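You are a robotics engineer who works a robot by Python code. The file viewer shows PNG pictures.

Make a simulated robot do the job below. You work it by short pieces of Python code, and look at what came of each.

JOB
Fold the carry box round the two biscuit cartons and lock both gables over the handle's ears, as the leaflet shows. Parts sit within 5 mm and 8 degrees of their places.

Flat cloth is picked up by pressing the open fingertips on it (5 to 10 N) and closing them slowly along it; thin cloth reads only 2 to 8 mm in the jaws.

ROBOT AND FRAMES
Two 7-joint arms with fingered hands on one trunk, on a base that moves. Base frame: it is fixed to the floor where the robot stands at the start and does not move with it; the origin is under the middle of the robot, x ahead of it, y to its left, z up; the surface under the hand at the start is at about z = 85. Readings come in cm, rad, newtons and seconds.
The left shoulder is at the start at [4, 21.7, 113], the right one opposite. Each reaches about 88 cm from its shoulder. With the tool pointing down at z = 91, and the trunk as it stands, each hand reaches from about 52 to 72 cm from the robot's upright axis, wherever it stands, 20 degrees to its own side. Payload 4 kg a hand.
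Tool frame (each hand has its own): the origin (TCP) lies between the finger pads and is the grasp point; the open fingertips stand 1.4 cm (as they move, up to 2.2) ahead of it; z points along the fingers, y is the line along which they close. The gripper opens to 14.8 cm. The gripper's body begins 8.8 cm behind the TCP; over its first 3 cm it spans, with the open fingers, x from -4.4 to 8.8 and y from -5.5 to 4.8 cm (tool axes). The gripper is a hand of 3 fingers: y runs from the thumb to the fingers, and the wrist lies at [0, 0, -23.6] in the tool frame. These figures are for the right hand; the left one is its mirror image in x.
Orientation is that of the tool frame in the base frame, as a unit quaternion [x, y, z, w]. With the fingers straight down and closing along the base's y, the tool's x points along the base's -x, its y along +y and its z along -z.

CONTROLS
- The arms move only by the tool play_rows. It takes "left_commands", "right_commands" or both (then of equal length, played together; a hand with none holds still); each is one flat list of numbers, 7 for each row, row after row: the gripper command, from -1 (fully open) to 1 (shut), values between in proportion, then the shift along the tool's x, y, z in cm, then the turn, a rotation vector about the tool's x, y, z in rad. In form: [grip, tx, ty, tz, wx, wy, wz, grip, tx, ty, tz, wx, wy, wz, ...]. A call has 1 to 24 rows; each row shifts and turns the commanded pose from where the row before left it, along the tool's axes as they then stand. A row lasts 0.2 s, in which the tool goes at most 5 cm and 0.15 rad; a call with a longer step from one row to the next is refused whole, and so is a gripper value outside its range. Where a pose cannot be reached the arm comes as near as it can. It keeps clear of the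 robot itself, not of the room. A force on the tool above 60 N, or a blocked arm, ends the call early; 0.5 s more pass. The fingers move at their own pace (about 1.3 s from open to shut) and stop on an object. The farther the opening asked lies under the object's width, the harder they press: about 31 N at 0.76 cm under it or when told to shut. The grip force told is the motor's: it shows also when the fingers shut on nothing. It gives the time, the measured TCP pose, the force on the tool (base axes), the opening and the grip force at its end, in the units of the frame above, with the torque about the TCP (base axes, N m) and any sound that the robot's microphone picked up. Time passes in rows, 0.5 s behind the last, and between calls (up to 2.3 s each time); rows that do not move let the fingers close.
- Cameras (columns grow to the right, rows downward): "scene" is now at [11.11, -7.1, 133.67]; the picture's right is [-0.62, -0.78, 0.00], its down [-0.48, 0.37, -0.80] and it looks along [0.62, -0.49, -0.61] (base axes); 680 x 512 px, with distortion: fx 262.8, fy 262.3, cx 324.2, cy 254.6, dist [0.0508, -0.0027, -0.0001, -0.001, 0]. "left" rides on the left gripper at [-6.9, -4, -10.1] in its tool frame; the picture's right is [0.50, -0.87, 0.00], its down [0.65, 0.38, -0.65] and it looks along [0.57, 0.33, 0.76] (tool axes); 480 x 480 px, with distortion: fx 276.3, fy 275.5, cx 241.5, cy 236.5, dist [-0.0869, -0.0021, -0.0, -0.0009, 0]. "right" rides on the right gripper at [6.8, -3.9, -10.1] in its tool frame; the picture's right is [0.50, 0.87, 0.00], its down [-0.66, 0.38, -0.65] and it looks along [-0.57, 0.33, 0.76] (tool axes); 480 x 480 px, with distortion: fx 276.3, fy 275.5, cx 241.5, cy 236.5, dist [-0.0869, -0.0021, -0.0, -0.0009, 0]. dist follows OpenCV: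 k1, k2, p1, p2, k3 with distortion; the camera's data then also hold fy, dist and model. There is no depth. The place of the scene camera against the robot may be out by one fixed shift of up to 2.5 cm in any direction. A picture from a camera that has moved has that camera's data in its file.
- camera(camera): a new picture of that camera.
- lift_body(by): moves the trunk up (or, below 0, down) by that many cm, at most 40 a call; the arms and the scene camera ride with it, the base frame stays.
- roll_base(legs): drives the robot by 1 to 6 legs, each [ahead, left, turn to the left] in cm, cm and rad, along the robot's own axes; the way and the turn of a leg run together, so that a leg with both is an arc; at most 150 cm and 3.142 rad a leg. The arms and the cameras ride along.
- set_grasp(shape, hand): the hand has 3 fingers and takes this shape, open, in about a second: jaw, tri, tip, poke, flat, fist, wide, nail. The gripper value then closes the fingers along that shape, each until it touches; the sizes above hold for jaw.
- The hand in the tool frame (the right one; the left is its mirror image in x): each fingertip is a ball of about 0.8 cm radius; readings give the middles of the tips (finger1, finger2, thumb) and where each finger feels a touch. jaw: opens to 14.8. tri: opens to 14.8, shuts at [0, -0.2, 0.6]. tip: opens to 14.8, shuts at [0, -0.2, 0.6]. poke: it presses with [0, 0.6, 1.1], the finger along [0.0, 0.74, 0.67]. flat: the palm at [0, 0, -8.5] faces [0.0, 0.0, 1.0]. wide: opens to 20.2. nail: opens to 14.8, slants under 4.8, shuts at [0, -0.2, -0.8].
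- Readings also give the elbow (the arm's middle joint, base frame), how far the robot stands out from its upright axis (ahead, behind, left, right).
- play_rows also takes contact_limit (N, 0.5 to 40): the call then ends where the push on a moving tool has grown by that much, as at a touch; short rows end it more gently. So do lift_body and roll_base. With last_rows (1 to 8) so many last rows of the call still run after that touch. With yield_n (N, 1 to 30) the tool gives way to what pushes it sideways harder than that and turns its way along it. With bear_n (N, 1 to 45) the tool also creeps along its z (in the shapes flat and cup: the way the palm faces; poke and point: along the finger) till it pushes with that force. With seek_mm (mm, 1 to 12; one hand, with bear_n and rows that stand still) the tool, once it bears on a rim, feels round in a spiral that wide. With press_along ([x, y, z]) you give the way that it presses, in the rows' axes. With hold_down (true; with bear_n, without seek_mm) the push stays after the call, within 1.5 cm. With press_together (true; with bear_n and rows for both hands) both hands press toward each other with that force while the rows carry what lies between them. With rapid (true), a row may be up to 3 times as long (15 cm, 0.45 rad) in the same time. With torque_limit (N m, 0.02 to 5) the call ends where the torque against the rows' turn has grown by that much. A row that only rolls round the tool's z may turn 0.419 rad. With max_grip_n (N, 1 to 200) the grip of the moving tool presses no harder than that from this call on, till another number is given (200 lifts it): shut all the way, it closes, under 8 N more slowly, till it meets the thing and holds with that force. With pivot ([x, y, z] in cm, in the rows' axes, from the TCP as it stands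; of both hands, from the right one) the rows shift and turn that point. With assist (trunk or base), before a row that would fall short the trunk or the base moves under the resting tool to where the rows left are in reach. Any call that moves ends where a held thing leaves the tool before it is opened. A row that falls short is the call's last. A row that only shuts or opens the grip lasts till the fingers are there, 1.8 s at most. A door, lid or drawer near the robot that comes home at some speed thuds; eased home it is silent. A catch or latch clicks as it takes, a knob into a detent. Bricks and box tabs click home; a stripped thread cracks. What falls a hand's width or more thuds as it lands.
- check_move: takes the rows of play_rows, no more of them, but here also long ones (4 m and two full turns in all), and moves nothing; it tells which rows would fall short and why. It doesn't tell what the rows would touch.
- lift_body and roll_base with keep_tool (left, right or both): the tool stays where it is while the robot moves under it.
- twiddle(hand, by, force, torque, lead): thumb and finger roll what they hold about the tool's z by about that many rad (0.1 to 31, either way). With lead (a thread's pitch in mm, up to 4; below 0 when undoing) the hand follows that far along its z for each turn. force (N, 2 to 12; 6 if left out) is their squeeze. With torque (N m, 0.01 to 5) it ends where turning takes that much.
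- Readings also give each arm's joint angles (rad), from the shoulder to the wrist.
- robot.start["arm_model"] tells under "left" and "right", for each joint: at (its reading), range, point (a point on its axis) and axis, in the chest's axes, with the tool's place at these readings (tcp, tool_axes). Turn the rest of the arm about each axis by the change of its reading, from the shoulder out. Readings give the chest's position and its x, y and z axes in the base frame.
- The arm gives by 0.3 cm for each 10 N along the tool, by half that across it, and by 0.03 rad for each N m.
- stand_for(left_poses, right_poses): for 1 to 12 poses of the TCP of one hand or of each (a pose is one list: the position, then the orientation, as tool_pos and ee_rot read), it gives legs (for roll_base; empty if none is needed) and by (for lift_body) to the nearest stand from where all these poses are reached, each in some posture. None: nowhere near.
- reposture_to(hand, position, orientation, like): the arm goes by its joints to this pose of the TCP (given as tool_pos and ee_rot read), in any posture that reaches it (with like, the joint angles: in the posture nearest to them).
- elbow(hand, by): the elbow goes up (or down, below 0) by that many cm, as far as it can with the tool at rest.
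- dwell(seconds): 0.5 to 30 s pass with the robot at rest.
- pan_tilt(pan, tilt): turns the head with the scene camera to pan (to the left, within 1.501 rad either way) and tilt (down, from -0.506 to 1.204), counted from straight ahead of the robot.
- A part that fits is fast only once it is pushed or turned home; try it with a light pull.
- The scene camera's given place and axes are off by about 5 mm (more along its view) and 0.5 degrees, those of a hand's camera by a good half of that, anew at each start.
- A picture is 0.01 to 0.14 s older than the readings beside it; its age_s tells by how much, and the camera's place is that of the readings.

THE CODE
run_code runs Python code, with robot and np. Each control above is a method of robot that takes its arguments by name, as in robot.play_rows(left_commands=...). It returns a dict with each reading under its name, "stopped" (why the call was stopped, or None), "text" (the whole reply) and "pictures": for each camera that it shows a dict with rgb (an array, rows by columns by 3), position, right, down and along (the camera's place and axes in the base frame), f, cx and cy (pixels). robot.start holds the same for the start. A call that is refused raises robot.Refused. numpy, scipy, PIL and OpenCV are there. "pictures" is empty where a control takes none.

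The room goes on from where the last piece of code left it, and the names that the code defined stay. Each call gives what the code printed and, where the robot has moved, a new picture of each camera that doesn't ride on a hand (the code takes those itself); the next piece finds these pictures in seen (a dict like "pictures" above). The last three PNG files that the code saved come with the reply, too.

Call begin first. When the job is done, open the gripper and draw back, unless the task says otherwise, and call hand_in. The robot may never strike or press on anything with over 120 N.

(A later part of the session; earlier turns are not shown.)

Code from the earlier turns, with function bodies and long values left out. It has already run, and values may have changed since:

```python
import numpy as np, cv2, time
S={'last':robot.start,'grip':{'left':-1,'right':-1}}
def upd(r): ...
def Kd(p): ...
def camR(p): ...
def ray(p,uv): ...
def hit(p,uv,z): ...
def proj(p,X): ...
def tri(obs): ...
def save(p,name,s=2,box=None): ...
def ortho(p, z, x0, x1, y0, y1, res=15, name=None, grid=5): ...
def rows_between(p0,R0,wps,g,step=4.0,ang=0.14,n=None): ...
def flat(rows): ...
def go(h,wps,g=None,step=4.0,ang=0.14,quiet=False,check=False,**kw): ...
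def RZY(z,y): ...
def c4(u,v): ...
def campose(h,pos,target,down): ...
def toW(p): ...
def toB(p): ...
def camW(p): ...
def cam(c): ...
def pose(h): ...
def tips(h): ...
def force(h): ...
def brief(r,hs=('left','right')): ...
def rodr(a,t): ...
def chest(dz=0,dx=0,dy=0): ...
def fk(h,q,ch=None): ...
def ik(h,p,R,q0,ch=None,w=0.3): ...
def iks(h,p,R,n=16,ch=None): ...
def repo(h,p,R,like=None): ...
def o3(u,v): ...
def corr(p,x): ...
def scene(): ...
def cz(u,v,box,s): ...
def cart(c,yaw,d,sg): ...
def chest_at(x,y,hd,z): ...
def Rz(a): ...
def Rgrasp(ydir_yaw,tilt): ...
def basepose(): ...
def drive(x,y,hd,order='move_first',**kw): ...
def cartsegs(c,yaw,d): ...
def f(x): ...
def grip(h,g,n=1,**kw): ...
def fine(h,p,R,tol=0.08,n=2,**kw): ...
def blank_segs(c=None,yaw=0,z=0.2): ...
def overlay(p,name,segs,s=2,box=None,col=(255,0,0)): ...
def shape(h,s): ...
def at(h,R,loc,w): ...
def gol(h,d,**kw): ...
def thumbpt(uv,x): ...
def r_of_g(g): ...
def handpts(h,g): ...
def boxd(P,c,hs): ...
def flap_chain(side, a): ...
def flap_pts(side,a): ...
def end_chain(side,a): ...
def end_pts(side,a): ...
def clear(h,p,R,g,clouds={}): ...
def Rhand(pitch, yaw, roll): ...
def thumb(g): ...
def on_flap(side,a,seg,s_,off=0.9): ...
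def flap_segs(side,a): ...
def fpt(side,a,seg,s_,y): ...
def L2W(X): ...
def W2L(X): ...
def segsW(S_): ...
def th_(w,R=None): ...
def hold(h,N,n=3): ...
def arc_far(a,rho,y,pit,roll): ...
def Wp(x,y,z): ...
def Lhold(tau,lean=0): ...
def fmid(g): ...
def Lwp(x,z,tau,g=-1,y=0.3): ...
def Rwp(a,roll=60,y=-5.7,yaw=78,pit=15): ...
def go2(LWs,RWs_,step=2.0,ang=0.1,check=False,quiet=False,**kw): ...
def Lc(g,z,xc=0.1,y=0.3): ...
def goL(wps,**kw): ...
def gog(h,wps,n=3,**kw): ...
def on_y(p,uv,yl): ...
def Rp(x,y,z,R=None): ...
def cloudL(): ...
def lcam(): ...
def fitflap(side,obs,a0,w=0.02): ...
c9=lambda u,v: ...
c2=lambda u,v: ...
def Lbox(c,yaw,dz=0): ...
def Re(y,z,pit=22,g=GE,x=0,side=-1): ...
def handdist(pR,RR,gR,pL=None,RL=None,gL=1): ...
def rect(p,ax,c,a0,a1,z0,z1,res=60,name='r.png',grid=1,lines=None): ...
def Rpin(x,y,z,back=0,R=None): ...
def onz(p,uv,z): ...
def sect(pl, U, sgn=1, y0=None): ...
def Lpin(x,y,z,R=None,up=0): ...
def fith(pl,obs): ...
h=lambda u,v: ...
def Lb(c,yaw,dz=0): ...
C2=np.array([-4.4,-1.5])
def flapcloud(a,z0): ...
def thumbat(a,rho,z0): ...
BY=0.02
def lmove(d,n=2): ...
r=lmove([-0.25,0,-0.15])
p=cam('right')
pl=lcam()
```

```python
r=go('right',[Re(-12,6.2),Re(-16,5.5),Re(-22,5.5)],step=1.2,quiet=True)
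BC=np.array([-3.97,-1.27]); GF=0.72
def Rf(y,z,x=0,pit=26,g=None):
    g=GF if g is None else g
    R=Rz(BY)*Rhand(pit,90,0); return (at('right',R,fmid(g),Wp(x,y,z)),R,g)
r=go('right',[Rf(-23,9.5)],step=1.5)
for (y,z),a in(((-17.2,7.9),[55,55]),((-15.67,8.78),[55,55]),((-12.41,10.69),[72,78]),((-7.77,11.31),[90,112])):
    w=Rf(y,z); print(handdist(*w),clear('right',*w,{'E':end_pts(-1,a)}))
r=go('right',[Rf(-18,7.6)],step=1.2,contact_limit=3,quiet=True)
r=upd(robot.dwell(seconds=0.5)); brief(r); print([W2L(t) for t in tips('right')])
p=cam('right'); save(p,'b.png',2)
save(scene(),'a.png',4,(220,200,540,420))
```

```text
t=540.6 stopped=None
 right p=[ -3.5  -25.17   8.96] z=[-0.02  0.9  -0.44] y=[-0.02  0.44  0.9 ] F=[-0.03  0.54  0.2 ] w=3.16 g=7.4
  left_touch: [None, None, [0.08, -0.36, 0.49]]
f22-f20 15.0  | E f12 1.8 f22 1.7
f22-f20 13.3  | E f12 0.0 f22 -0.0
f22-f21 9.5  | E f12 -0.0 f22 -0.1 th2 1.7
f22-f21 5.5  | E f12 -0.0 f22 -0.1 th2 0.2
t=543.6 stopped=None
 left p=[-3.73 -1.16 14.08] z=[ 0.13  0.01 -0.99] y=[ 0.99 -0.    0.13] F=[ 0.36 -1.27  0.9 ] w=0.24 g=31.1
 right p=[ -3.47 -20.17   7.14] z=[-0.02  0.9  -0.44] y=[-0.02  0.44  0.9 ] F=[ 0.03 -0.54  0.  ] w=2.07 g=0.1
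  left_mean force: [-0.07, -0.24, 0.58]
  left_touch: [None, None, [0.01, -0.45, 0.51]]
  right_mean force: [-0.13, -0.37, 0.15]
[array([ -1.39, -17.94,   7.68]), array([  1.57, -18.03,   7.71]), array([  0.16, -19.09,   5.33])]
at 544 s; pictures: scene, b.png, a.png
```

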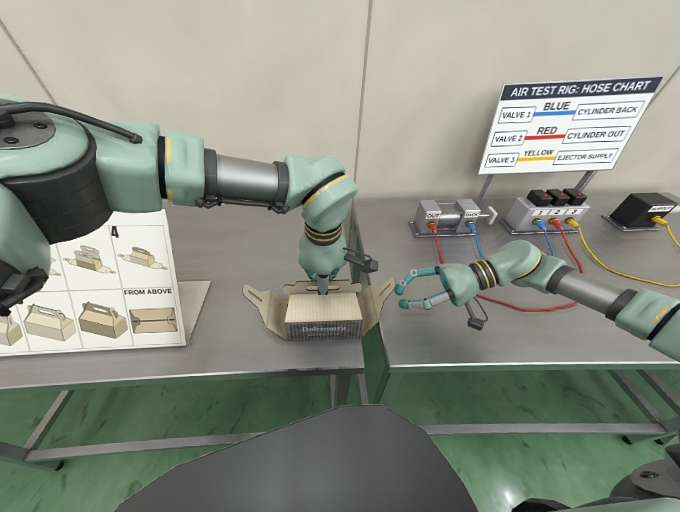

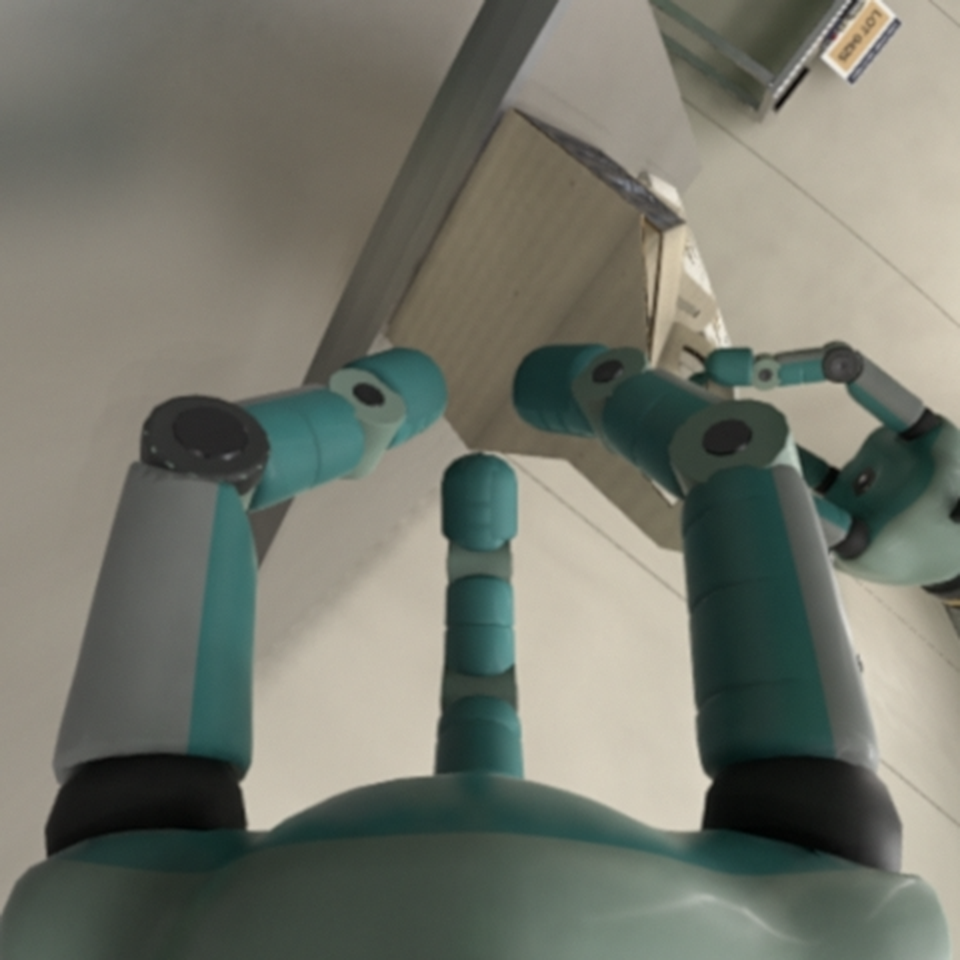

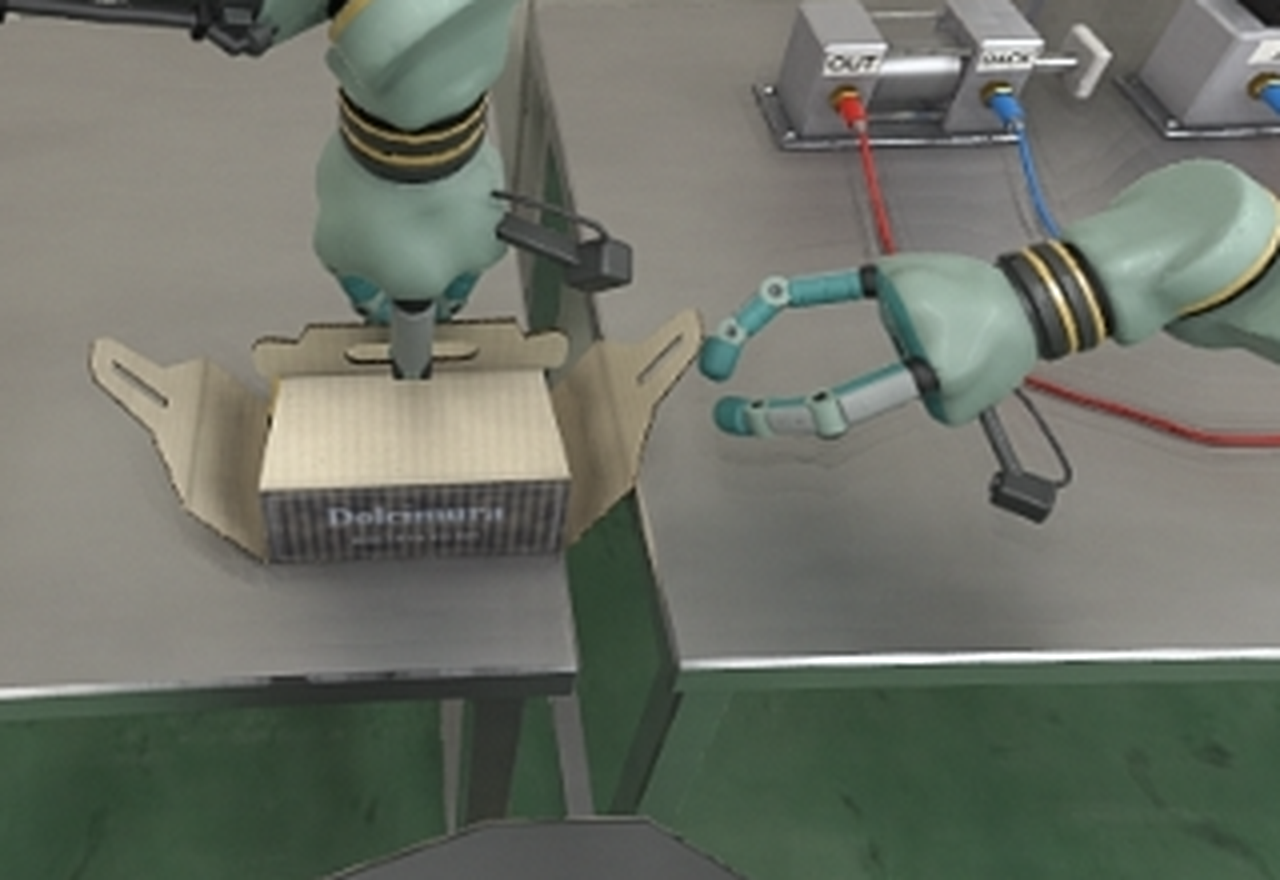

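```python
r=go('right',[Rf(-15.67,8.78),Rf(-14.1,9.85),Rf(-12.41,10.69),Rf(-10.9,11.15),Rf(-9.9,11.3)],step=0.6,contact_limit=3,quiet=True); print(r['stopped'])
r=upd(robot.dwell(seconds=0.5)); brief(r); print([W2L(t) for t in tips('right')])
p=cam('right'); save(p,'b.png',2)
save(scene(),'a.png',8,(290,250,420,350))
pl=lcam(); save(pl,'c.png',5,(20,0,220,160))
```

```text
None
t=548.3 stopped=None
 left p=[-3.72 -1.16 14.08] z=[ 0.14  0.01 -0.99] y=[ 0.99 -0.    0.14] F=[0.15 0.4  1.5 ] w=0.24 g=31.4
 right p=[ -3.87 -12.03  10.43] z=[-0.02  0.9  -0.44] y=[-0.    0.44  0.9 ] F=[ 0.56 -0.74  0.6 ] w=2.07 g=0.1
  left_mean force: [0.46, 0.09, 1.18]
  left_touch: [None, None, [-0.07, -0.38, 0.48]]
  right_mean force: [-0.16, -0.02, -0.11]
[array([-1.6 , -9.78, 10.99]), array([ 1.36, -9.89, 10.98]), array([ -0.1 , -10.95,   8.62])]
at 548 s; pictures: scene, b.png, a.png, c.png
```

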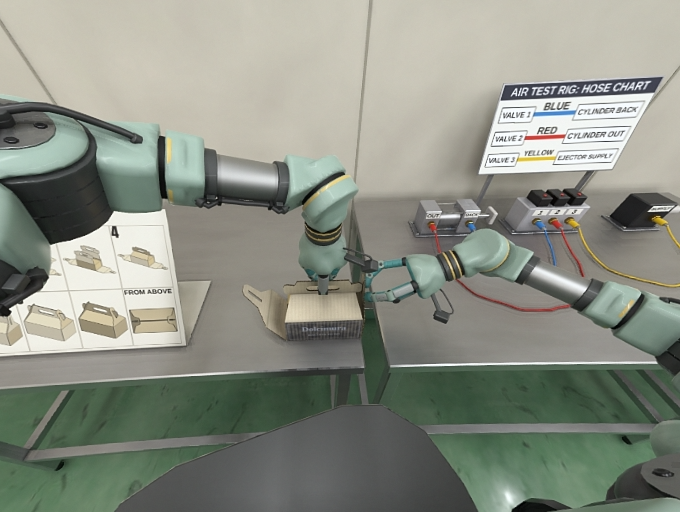

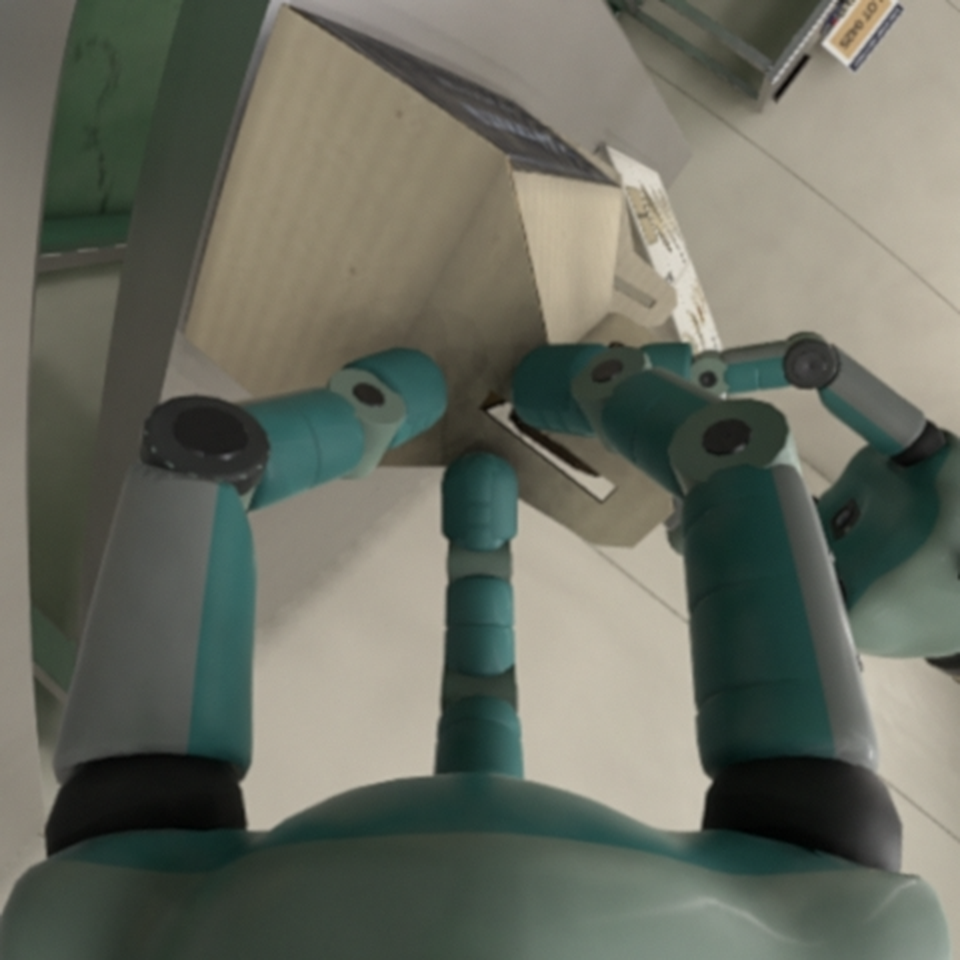

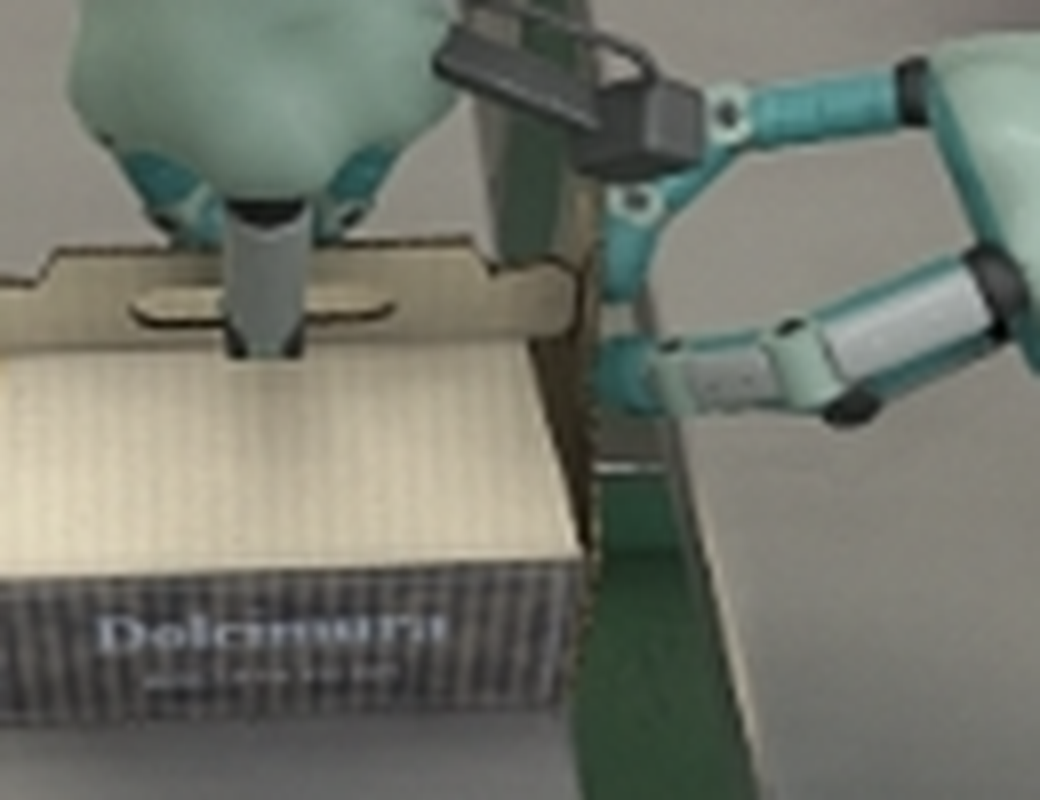

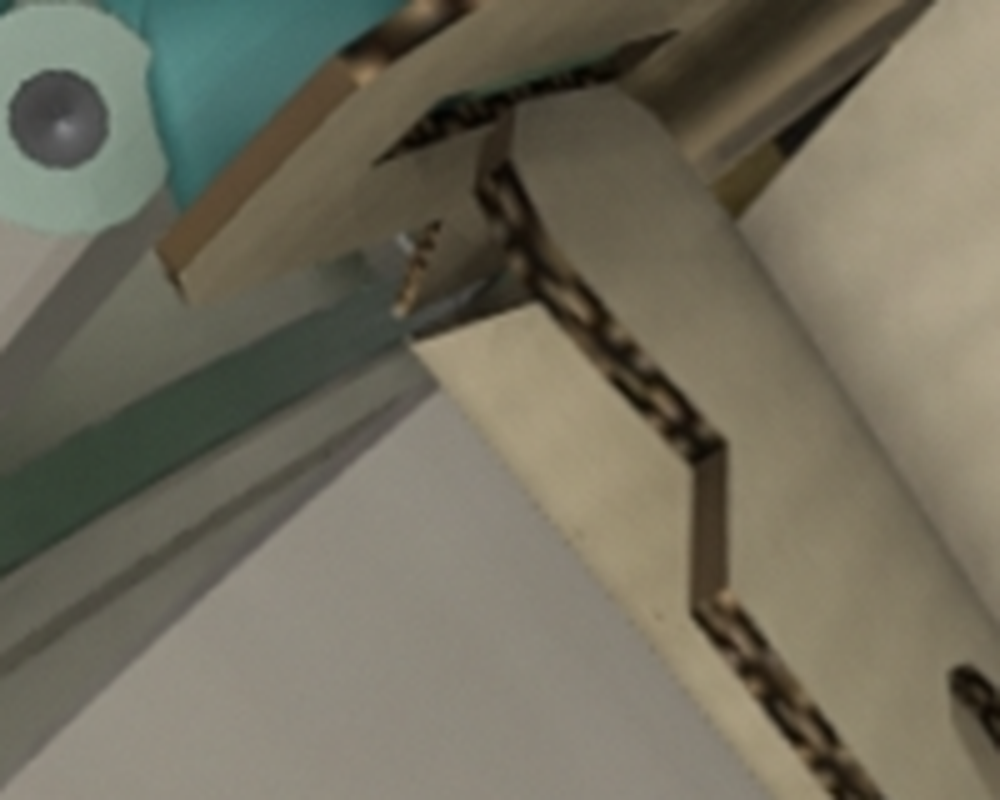

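```python
r=go('right',[Rf(-8.85,11.4,x=0.05)],step=0.2,contact_limit=2.5,quiet=True); print(r['stopped'],[ (k,v) for k,v in r.items() if 'sound' in k or 'hear' in k])
r=upd(robot.dwell(seconds=0.5)); brief(r); print([W2L(t) for t in tips('right')])
p=cam('right'); save(p,'b.png',5,(180,130,380,310))
save(scene(),'a.png',8,(290,250,420,350))
pl=lcam(); save(pl,'c.png',5,(20,0,220,160))
```

```text
None []
t=550.6 stopped=None
 left p=[-3.74 -1.16 14.08] z=[ 0.14  0.01 -0.99] y=[ 0.99 -0.    0.14] F=[0.15 1.61 0.2 ] w=0.24 g=31.1
 right p=[ -3.56 -11.22  11.02] z=[-0.02  0.9  -0.43] y=[-0.01  0.43  0.9 ] F=[ 0.02 -1.97 -0.7 ] w=2.03 g=0.2
  left_mean force: [0.06, 0.14, 0.73]
  left_touch: [None, None, [0.06, -0.38, 0.53]]
  right_mean force: [-0.45, -0.82, -0.25]
  right_touch: [None, [-1.15, 1.23, 1.46], None]
[array([-1.39, -9.03, 11.51]), array([ 1.82, -9.01, 11.57]), array([  0.24, -10.13,   9.21])]
at 551 s; pictures: scene, b.png, a.png, c.png
```

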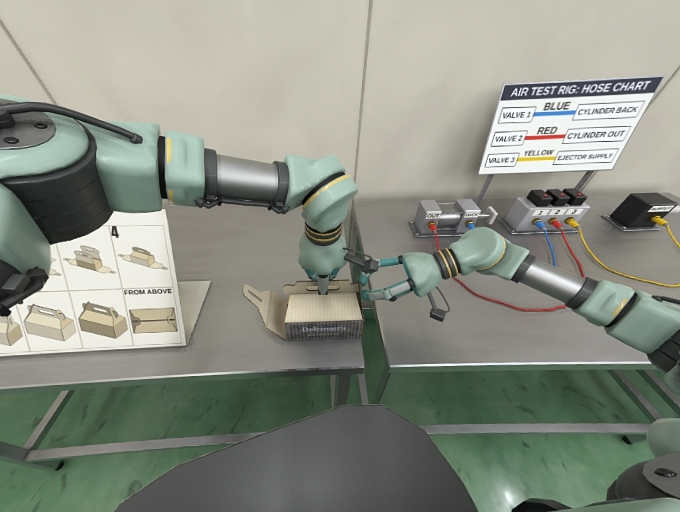

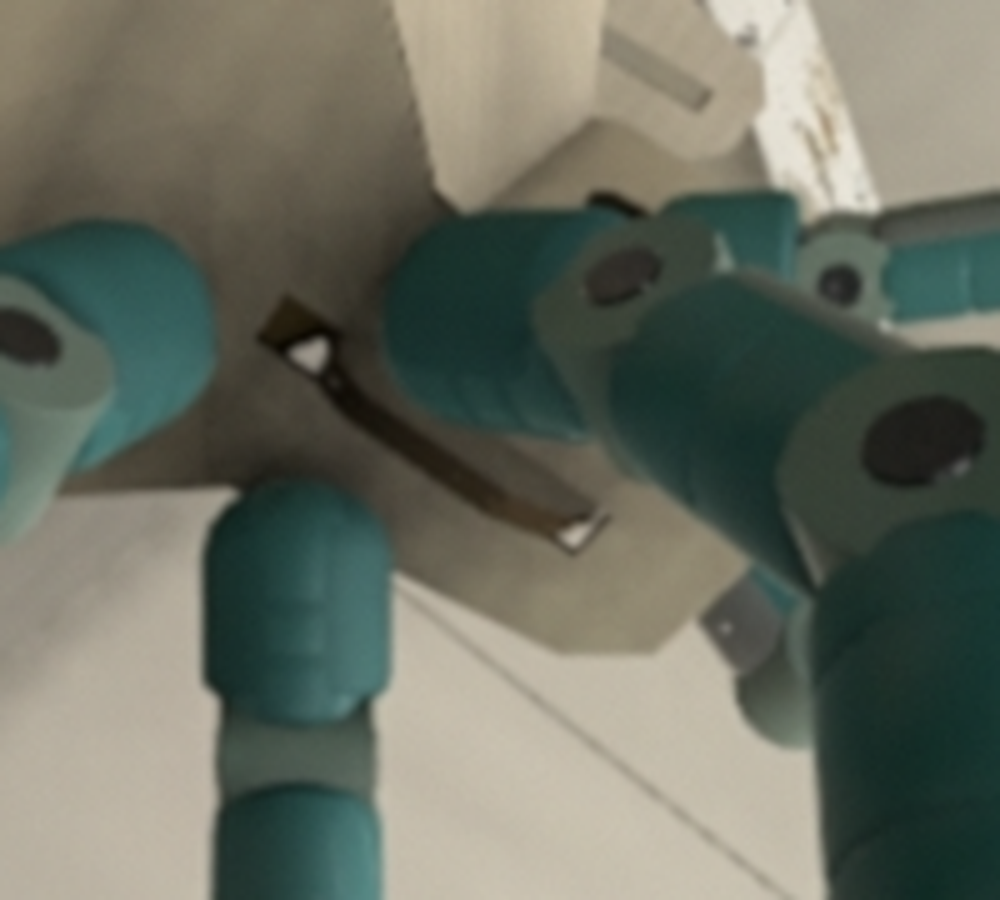

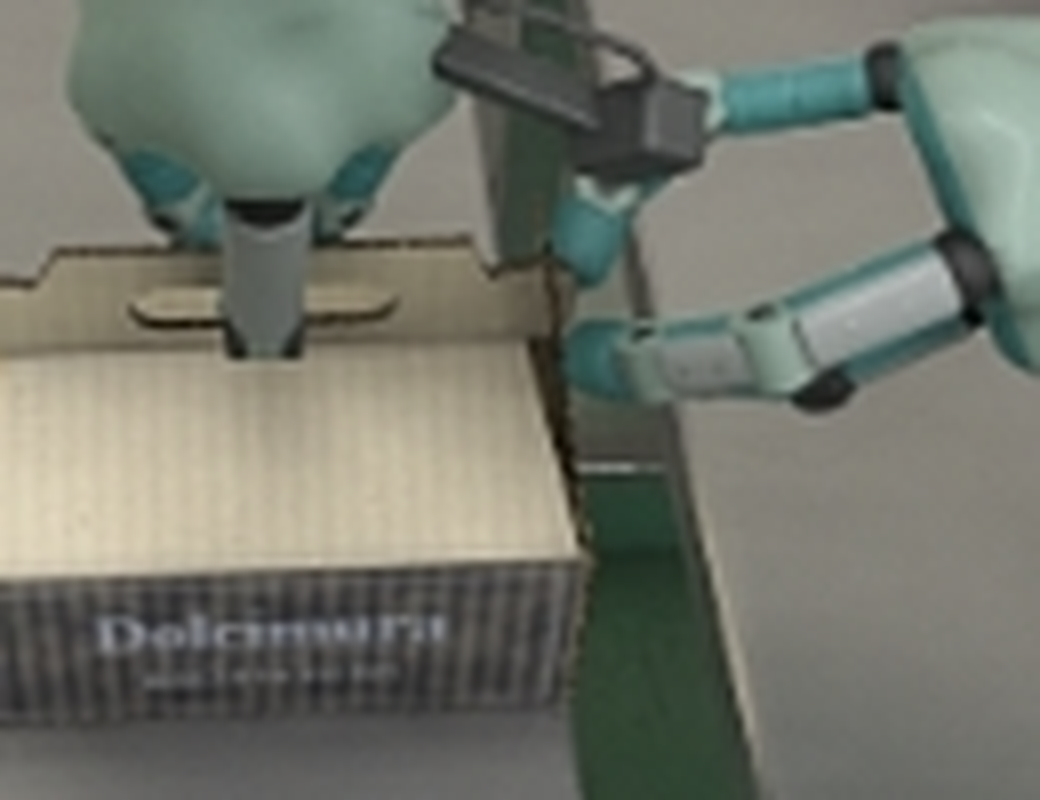

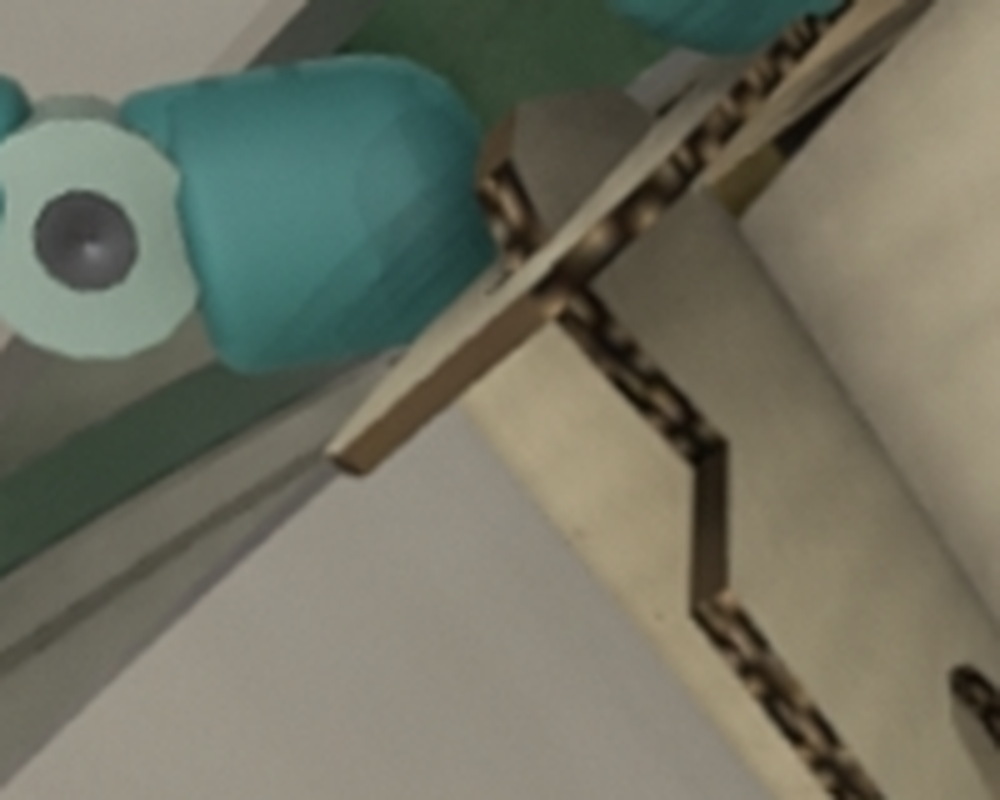

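```python
def rmove(d,n=2,**kw):
    R=pose('right')[1]; v=R.inv().apply(Rz(BY).apply(np.array(d,float)))/n; g=float(S['grip']['right'])
    return upd(robot.play_rows(right_commands=[g,*map(float,v),0,0,0]*n+[g,0,0,0,0,0,0]*2,**kw))
def snd(r): return [l for l in r['text'].split('\n') if any(w in l.lower() for w in('sound','click','hear','micro','thud'))]
for d in([-0.15,0.4,-0.1],[0,0.35,-0.05],[0,0.3,-0.05]):
    r=rmove(d,3,contact_limit=4); print(r['stopped'],snd(r),[W2L(t) for t in tips('right')],force('right'),force('left'),r.get('right_touch'))
    if r['stopped']: break
r=upd(robot.dwell(seconds=0.5)); brief(r)
p=cam('right'); save(p,'b.png',5,(180,130,380,310))
save(scene(),'a.png',8,(290,250,420,350))
pl=lcam(); save(pl,'c.png',5,(50,0,250,200))
```

```text
None [] [array([-1.58, -8.55, 11.37]), array([ 1.69, -8.6 , 11.38]), array([ 0.04, -9.65,  9.07])] [ 1.18 -0.89  0.2 ] [ 0.03 -0.31  0.6 ] [None, [-1.23, 1.32, 1.51], None]
None ['heard: click, click, click'] [array([-1.52, -8.21, 11.39]), array([ 1.69, -8.22, 11.47]), array([ 0.1 , -9.32,  9.09])] [ 0.25 -1.75  0.2 ] [-0.07  0.63  1.1 ] [[1.2, 1.19, 1.5], [-1.1, 1.21, 1.42], None]
None [] [array([-1.45, -8.03, 11.42]), array([ 1.58, -8.04, 11.42]), array([ 0.06, -9.14,  9.08])] [ 0.6  -4.45  2.5 ] [-0.56  3.15  1.3 ] [[1.19, 1.32, 1.56], [-1.11, 1.24, 1.49], None]
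t=554.9 stopped=None
 left p=[-3.71 -1.01 14.05] z=[ 0.14  0.01 -0.99] y=[ 0.99 -0.    0.14] F=[-0.29  3.28  0.2 ] w=0.24 g=30.6
 right p=[ -3.77 -10.23  10.89] z=[-0.02  0.9  -0.43] y=[-0.01  0.43  0.9 ] F=[ 0.11 -4.57  2.2 ] w=2.02 g=0.0
  left_mean force: [0.55, 3.17, 0.88]
  left_touch: [None, None, [0.02, -0.39, 0.6]]
  right_mean force: [-1.55, -4.76, 2.24]
  right_touch: [[1.24, 1.12, 1.46], [-1.03, 1.14, 1.52], None]
at 555 s; pictures: scene, b.png, a.png, c.png
```

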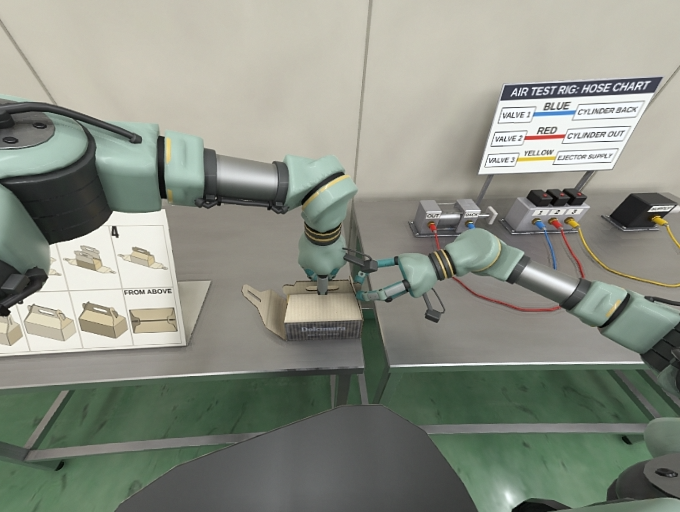

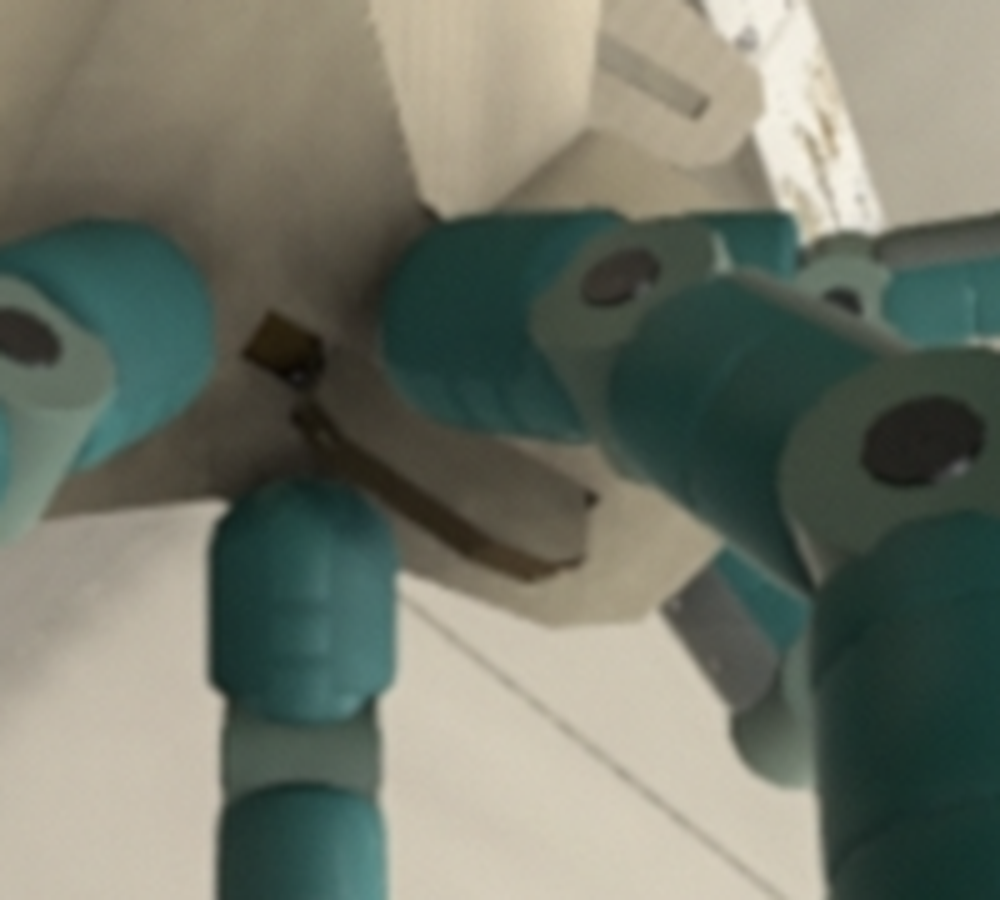

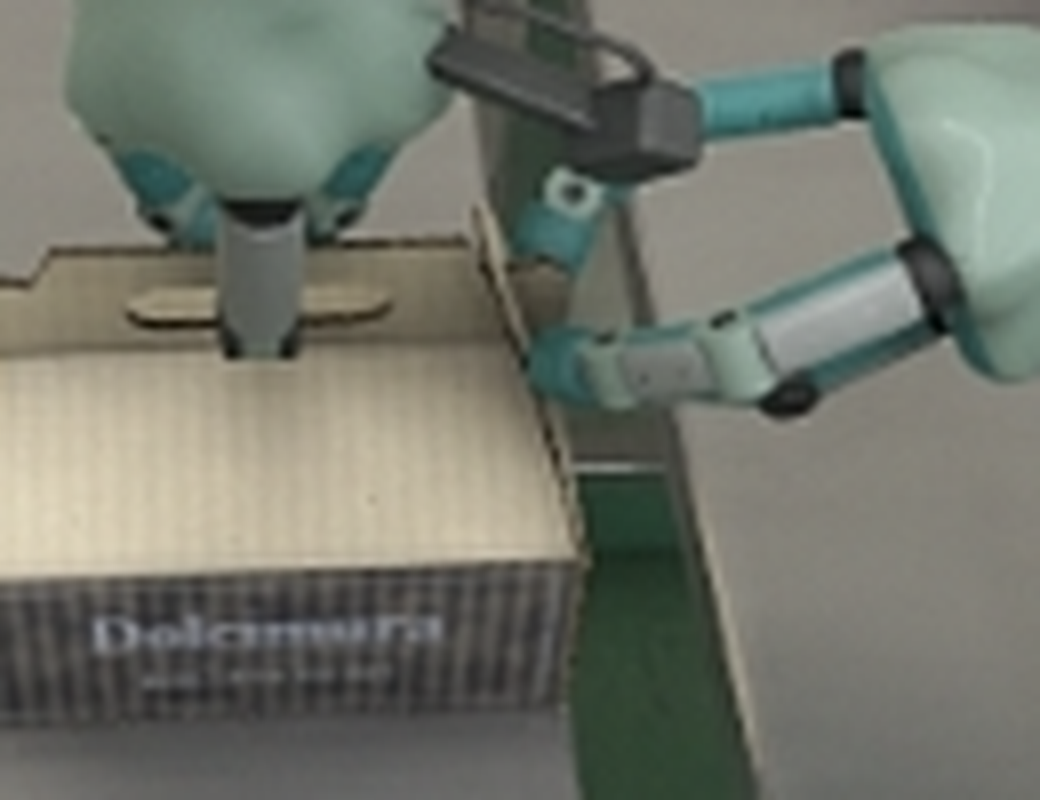

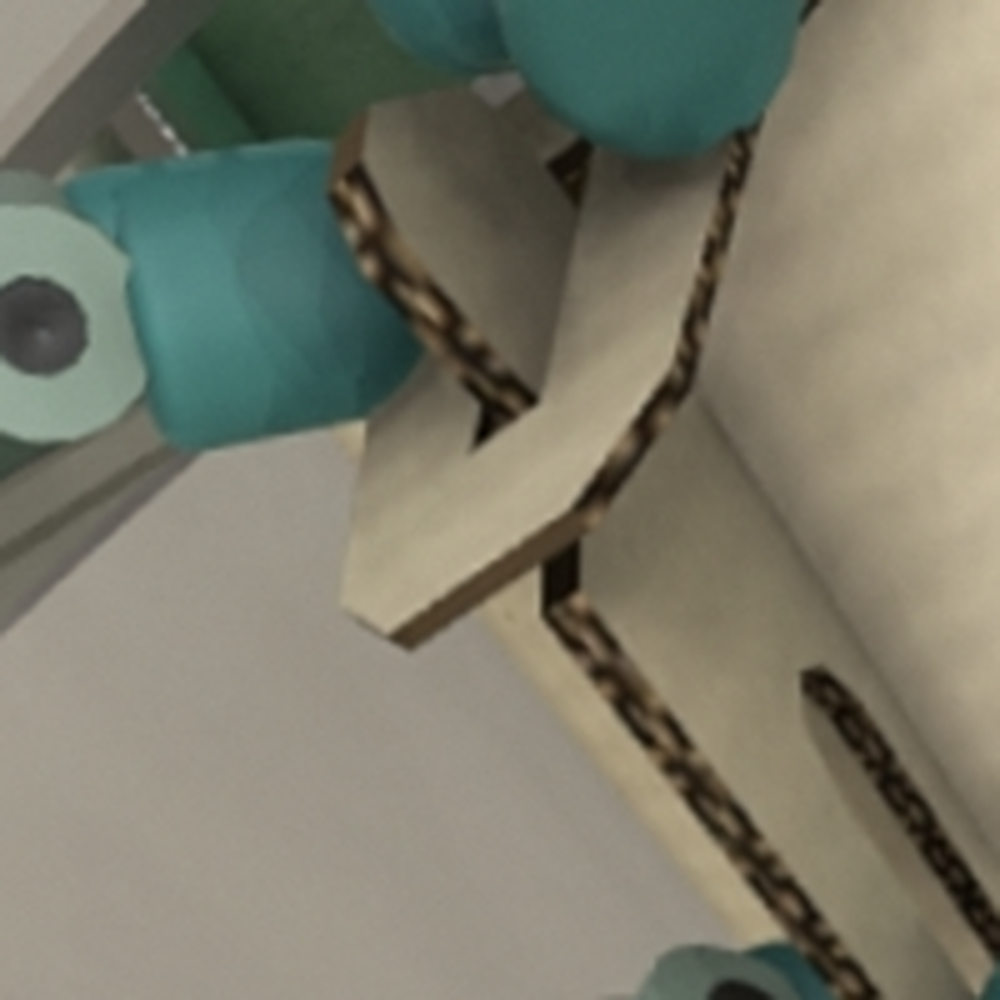

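```python
r=rmove([0,-1.0,0.2],4); print(snd(r),force('right'))
r=go('right',[Rf(-13,12.5),Rf(-20,13)],step=1.2,quiet=True); print(snd(r))
r=go('right',[(np.array([-5.0,-22,12.]),Rhand(15,88,-35),-0.6)],step=2,quiet=True)
r=upd(robot.dwell(seconds=2)); brief(r); print(snd(r))
p=cam('right'); save(p,'b.png',2)
save(scene(),'a.png',6,(230,240,420,370))
pl=lcam(); save(pl,'c.png',5,(50,0,250,200))
```

```text
[] [-0.17  0.36 -0.7 ]
[]
t=562.0 stopped=None
 left p=[-3.79 -1.12 14.08] z=[ 0.13  0.01 -0.99] y=[ 0.99 -0.    0.13] F=[ 0.75 -0.21  0.8 ] w=0.24 g=30.6
 right p=[ -5.03 -21.97  11.72] z=[ 0.02  0.97 -0.26] y=[-0.56  0.23  0.8 ] F=[1.52 0.04 0.4 ] w=11.80 g=0.0
  left_mean force: [0.02, -0.1, 0.75]
  left_touch: [None, None, [-0.02, -0.4, 0.45]]
  right_mean force: [0.18, 0.07, -0.15]
[]
at 562 s; pictures: scene, b.png, a.png, c.png
```

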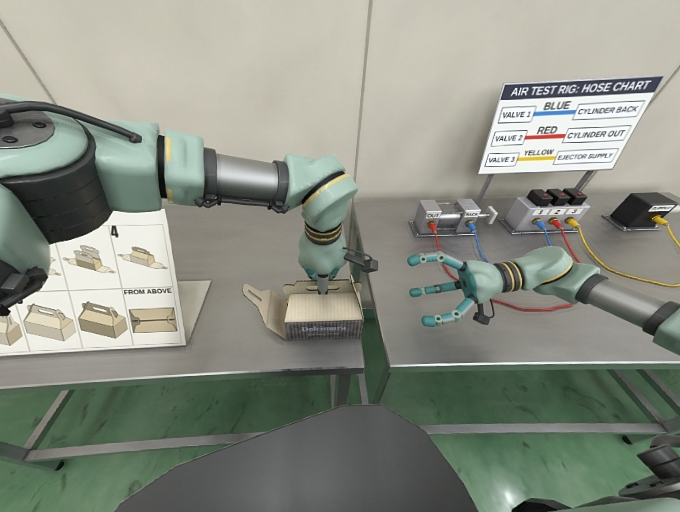

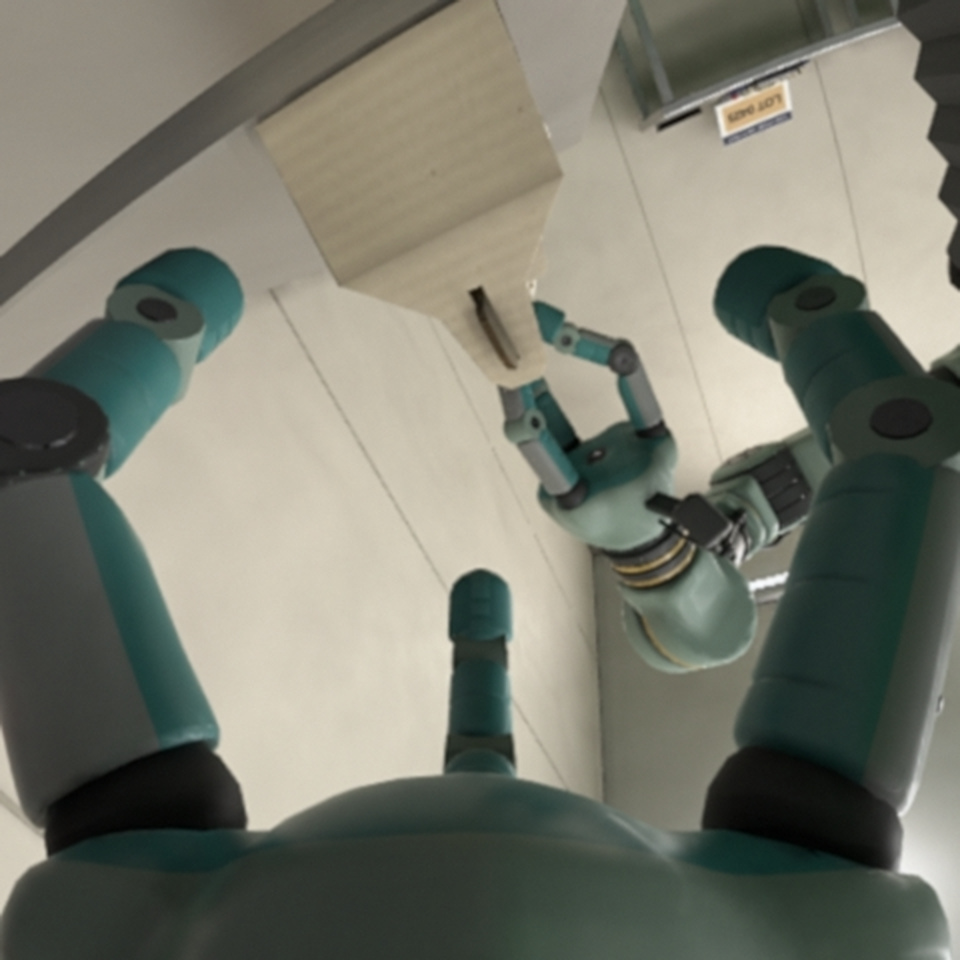

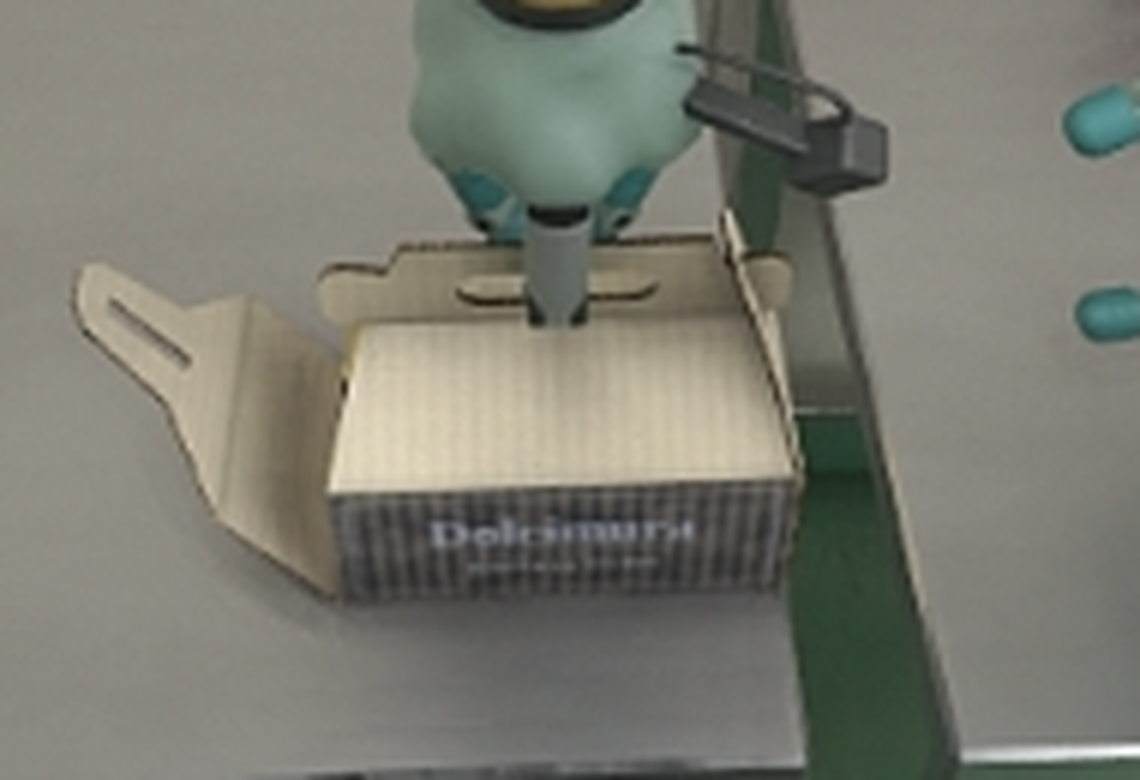

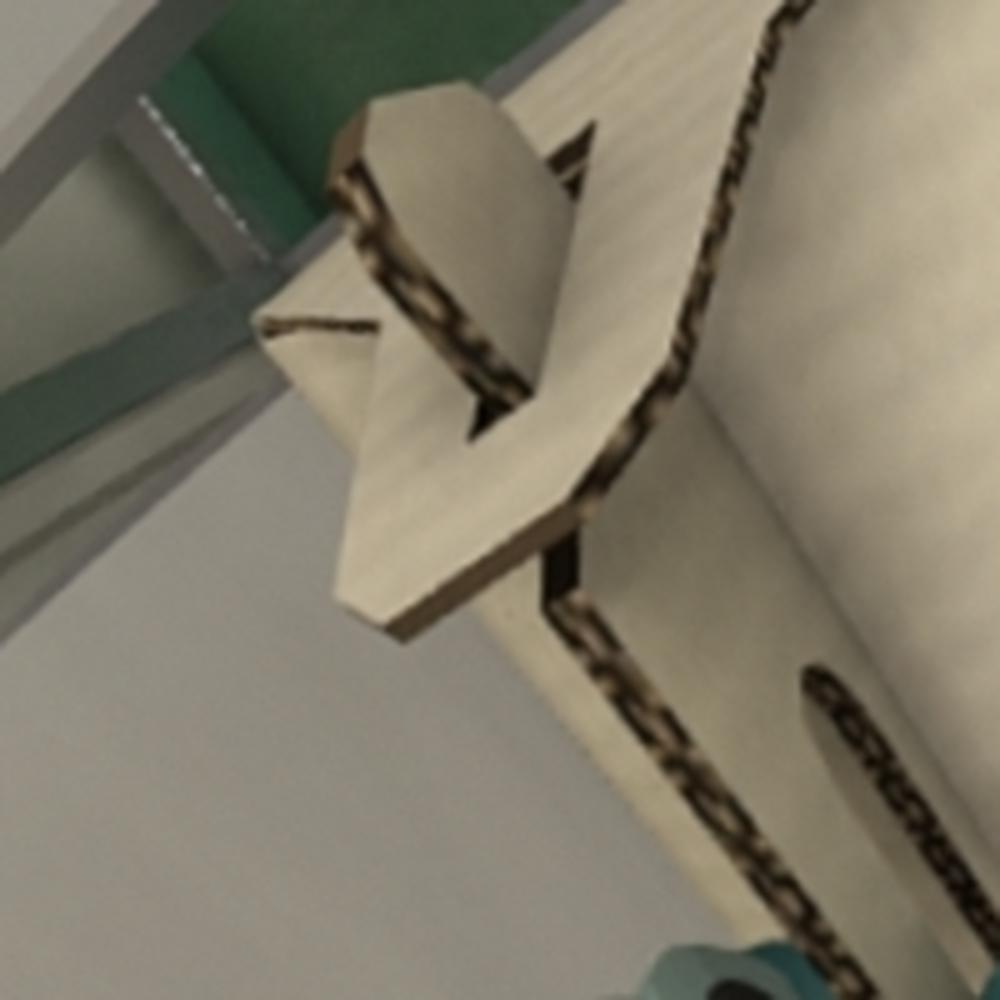

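```python
r=go('right',[(np.array([-4.5,-33,15.]),Rhand(22,90,0),-0.3)],step=3,quiet=True)
C3=np.array([-4.4,-1.3])
wps=[Lb(C2,-np.pi,2.5)]+[Lb(C2+(C3-C2)*t,-np.pi*(1-t),2.5) for t in np.linspace(0,1,9)[1:]]
r=go('left',wps[:1],step=0.4,quiet=True); print(snd(r),force('left'))
r=go('left',wps[1:],step=0.5,ang=0.07); print(snd(r))
save(scene(),'a.png',5,(230,220,450,380))
pl=lcam(); save(pl,'c.png',2)
```

```text
[] [-0.8   0.07 -2.8 ]
t=576.3 stopped=None
 left p=[-5.63 -1.26 16.52] z=[-0.14 -0.   -0.99] y=[-0.99  0.    0.14] F=[ 0.09  0.04 -1.1 ] w=0.23 g=30.9
  left_touch: [None, None, [-0.03, -0.44, 0.5]]
[]
at 576 s; pictures: scene, a.png, c.png
```

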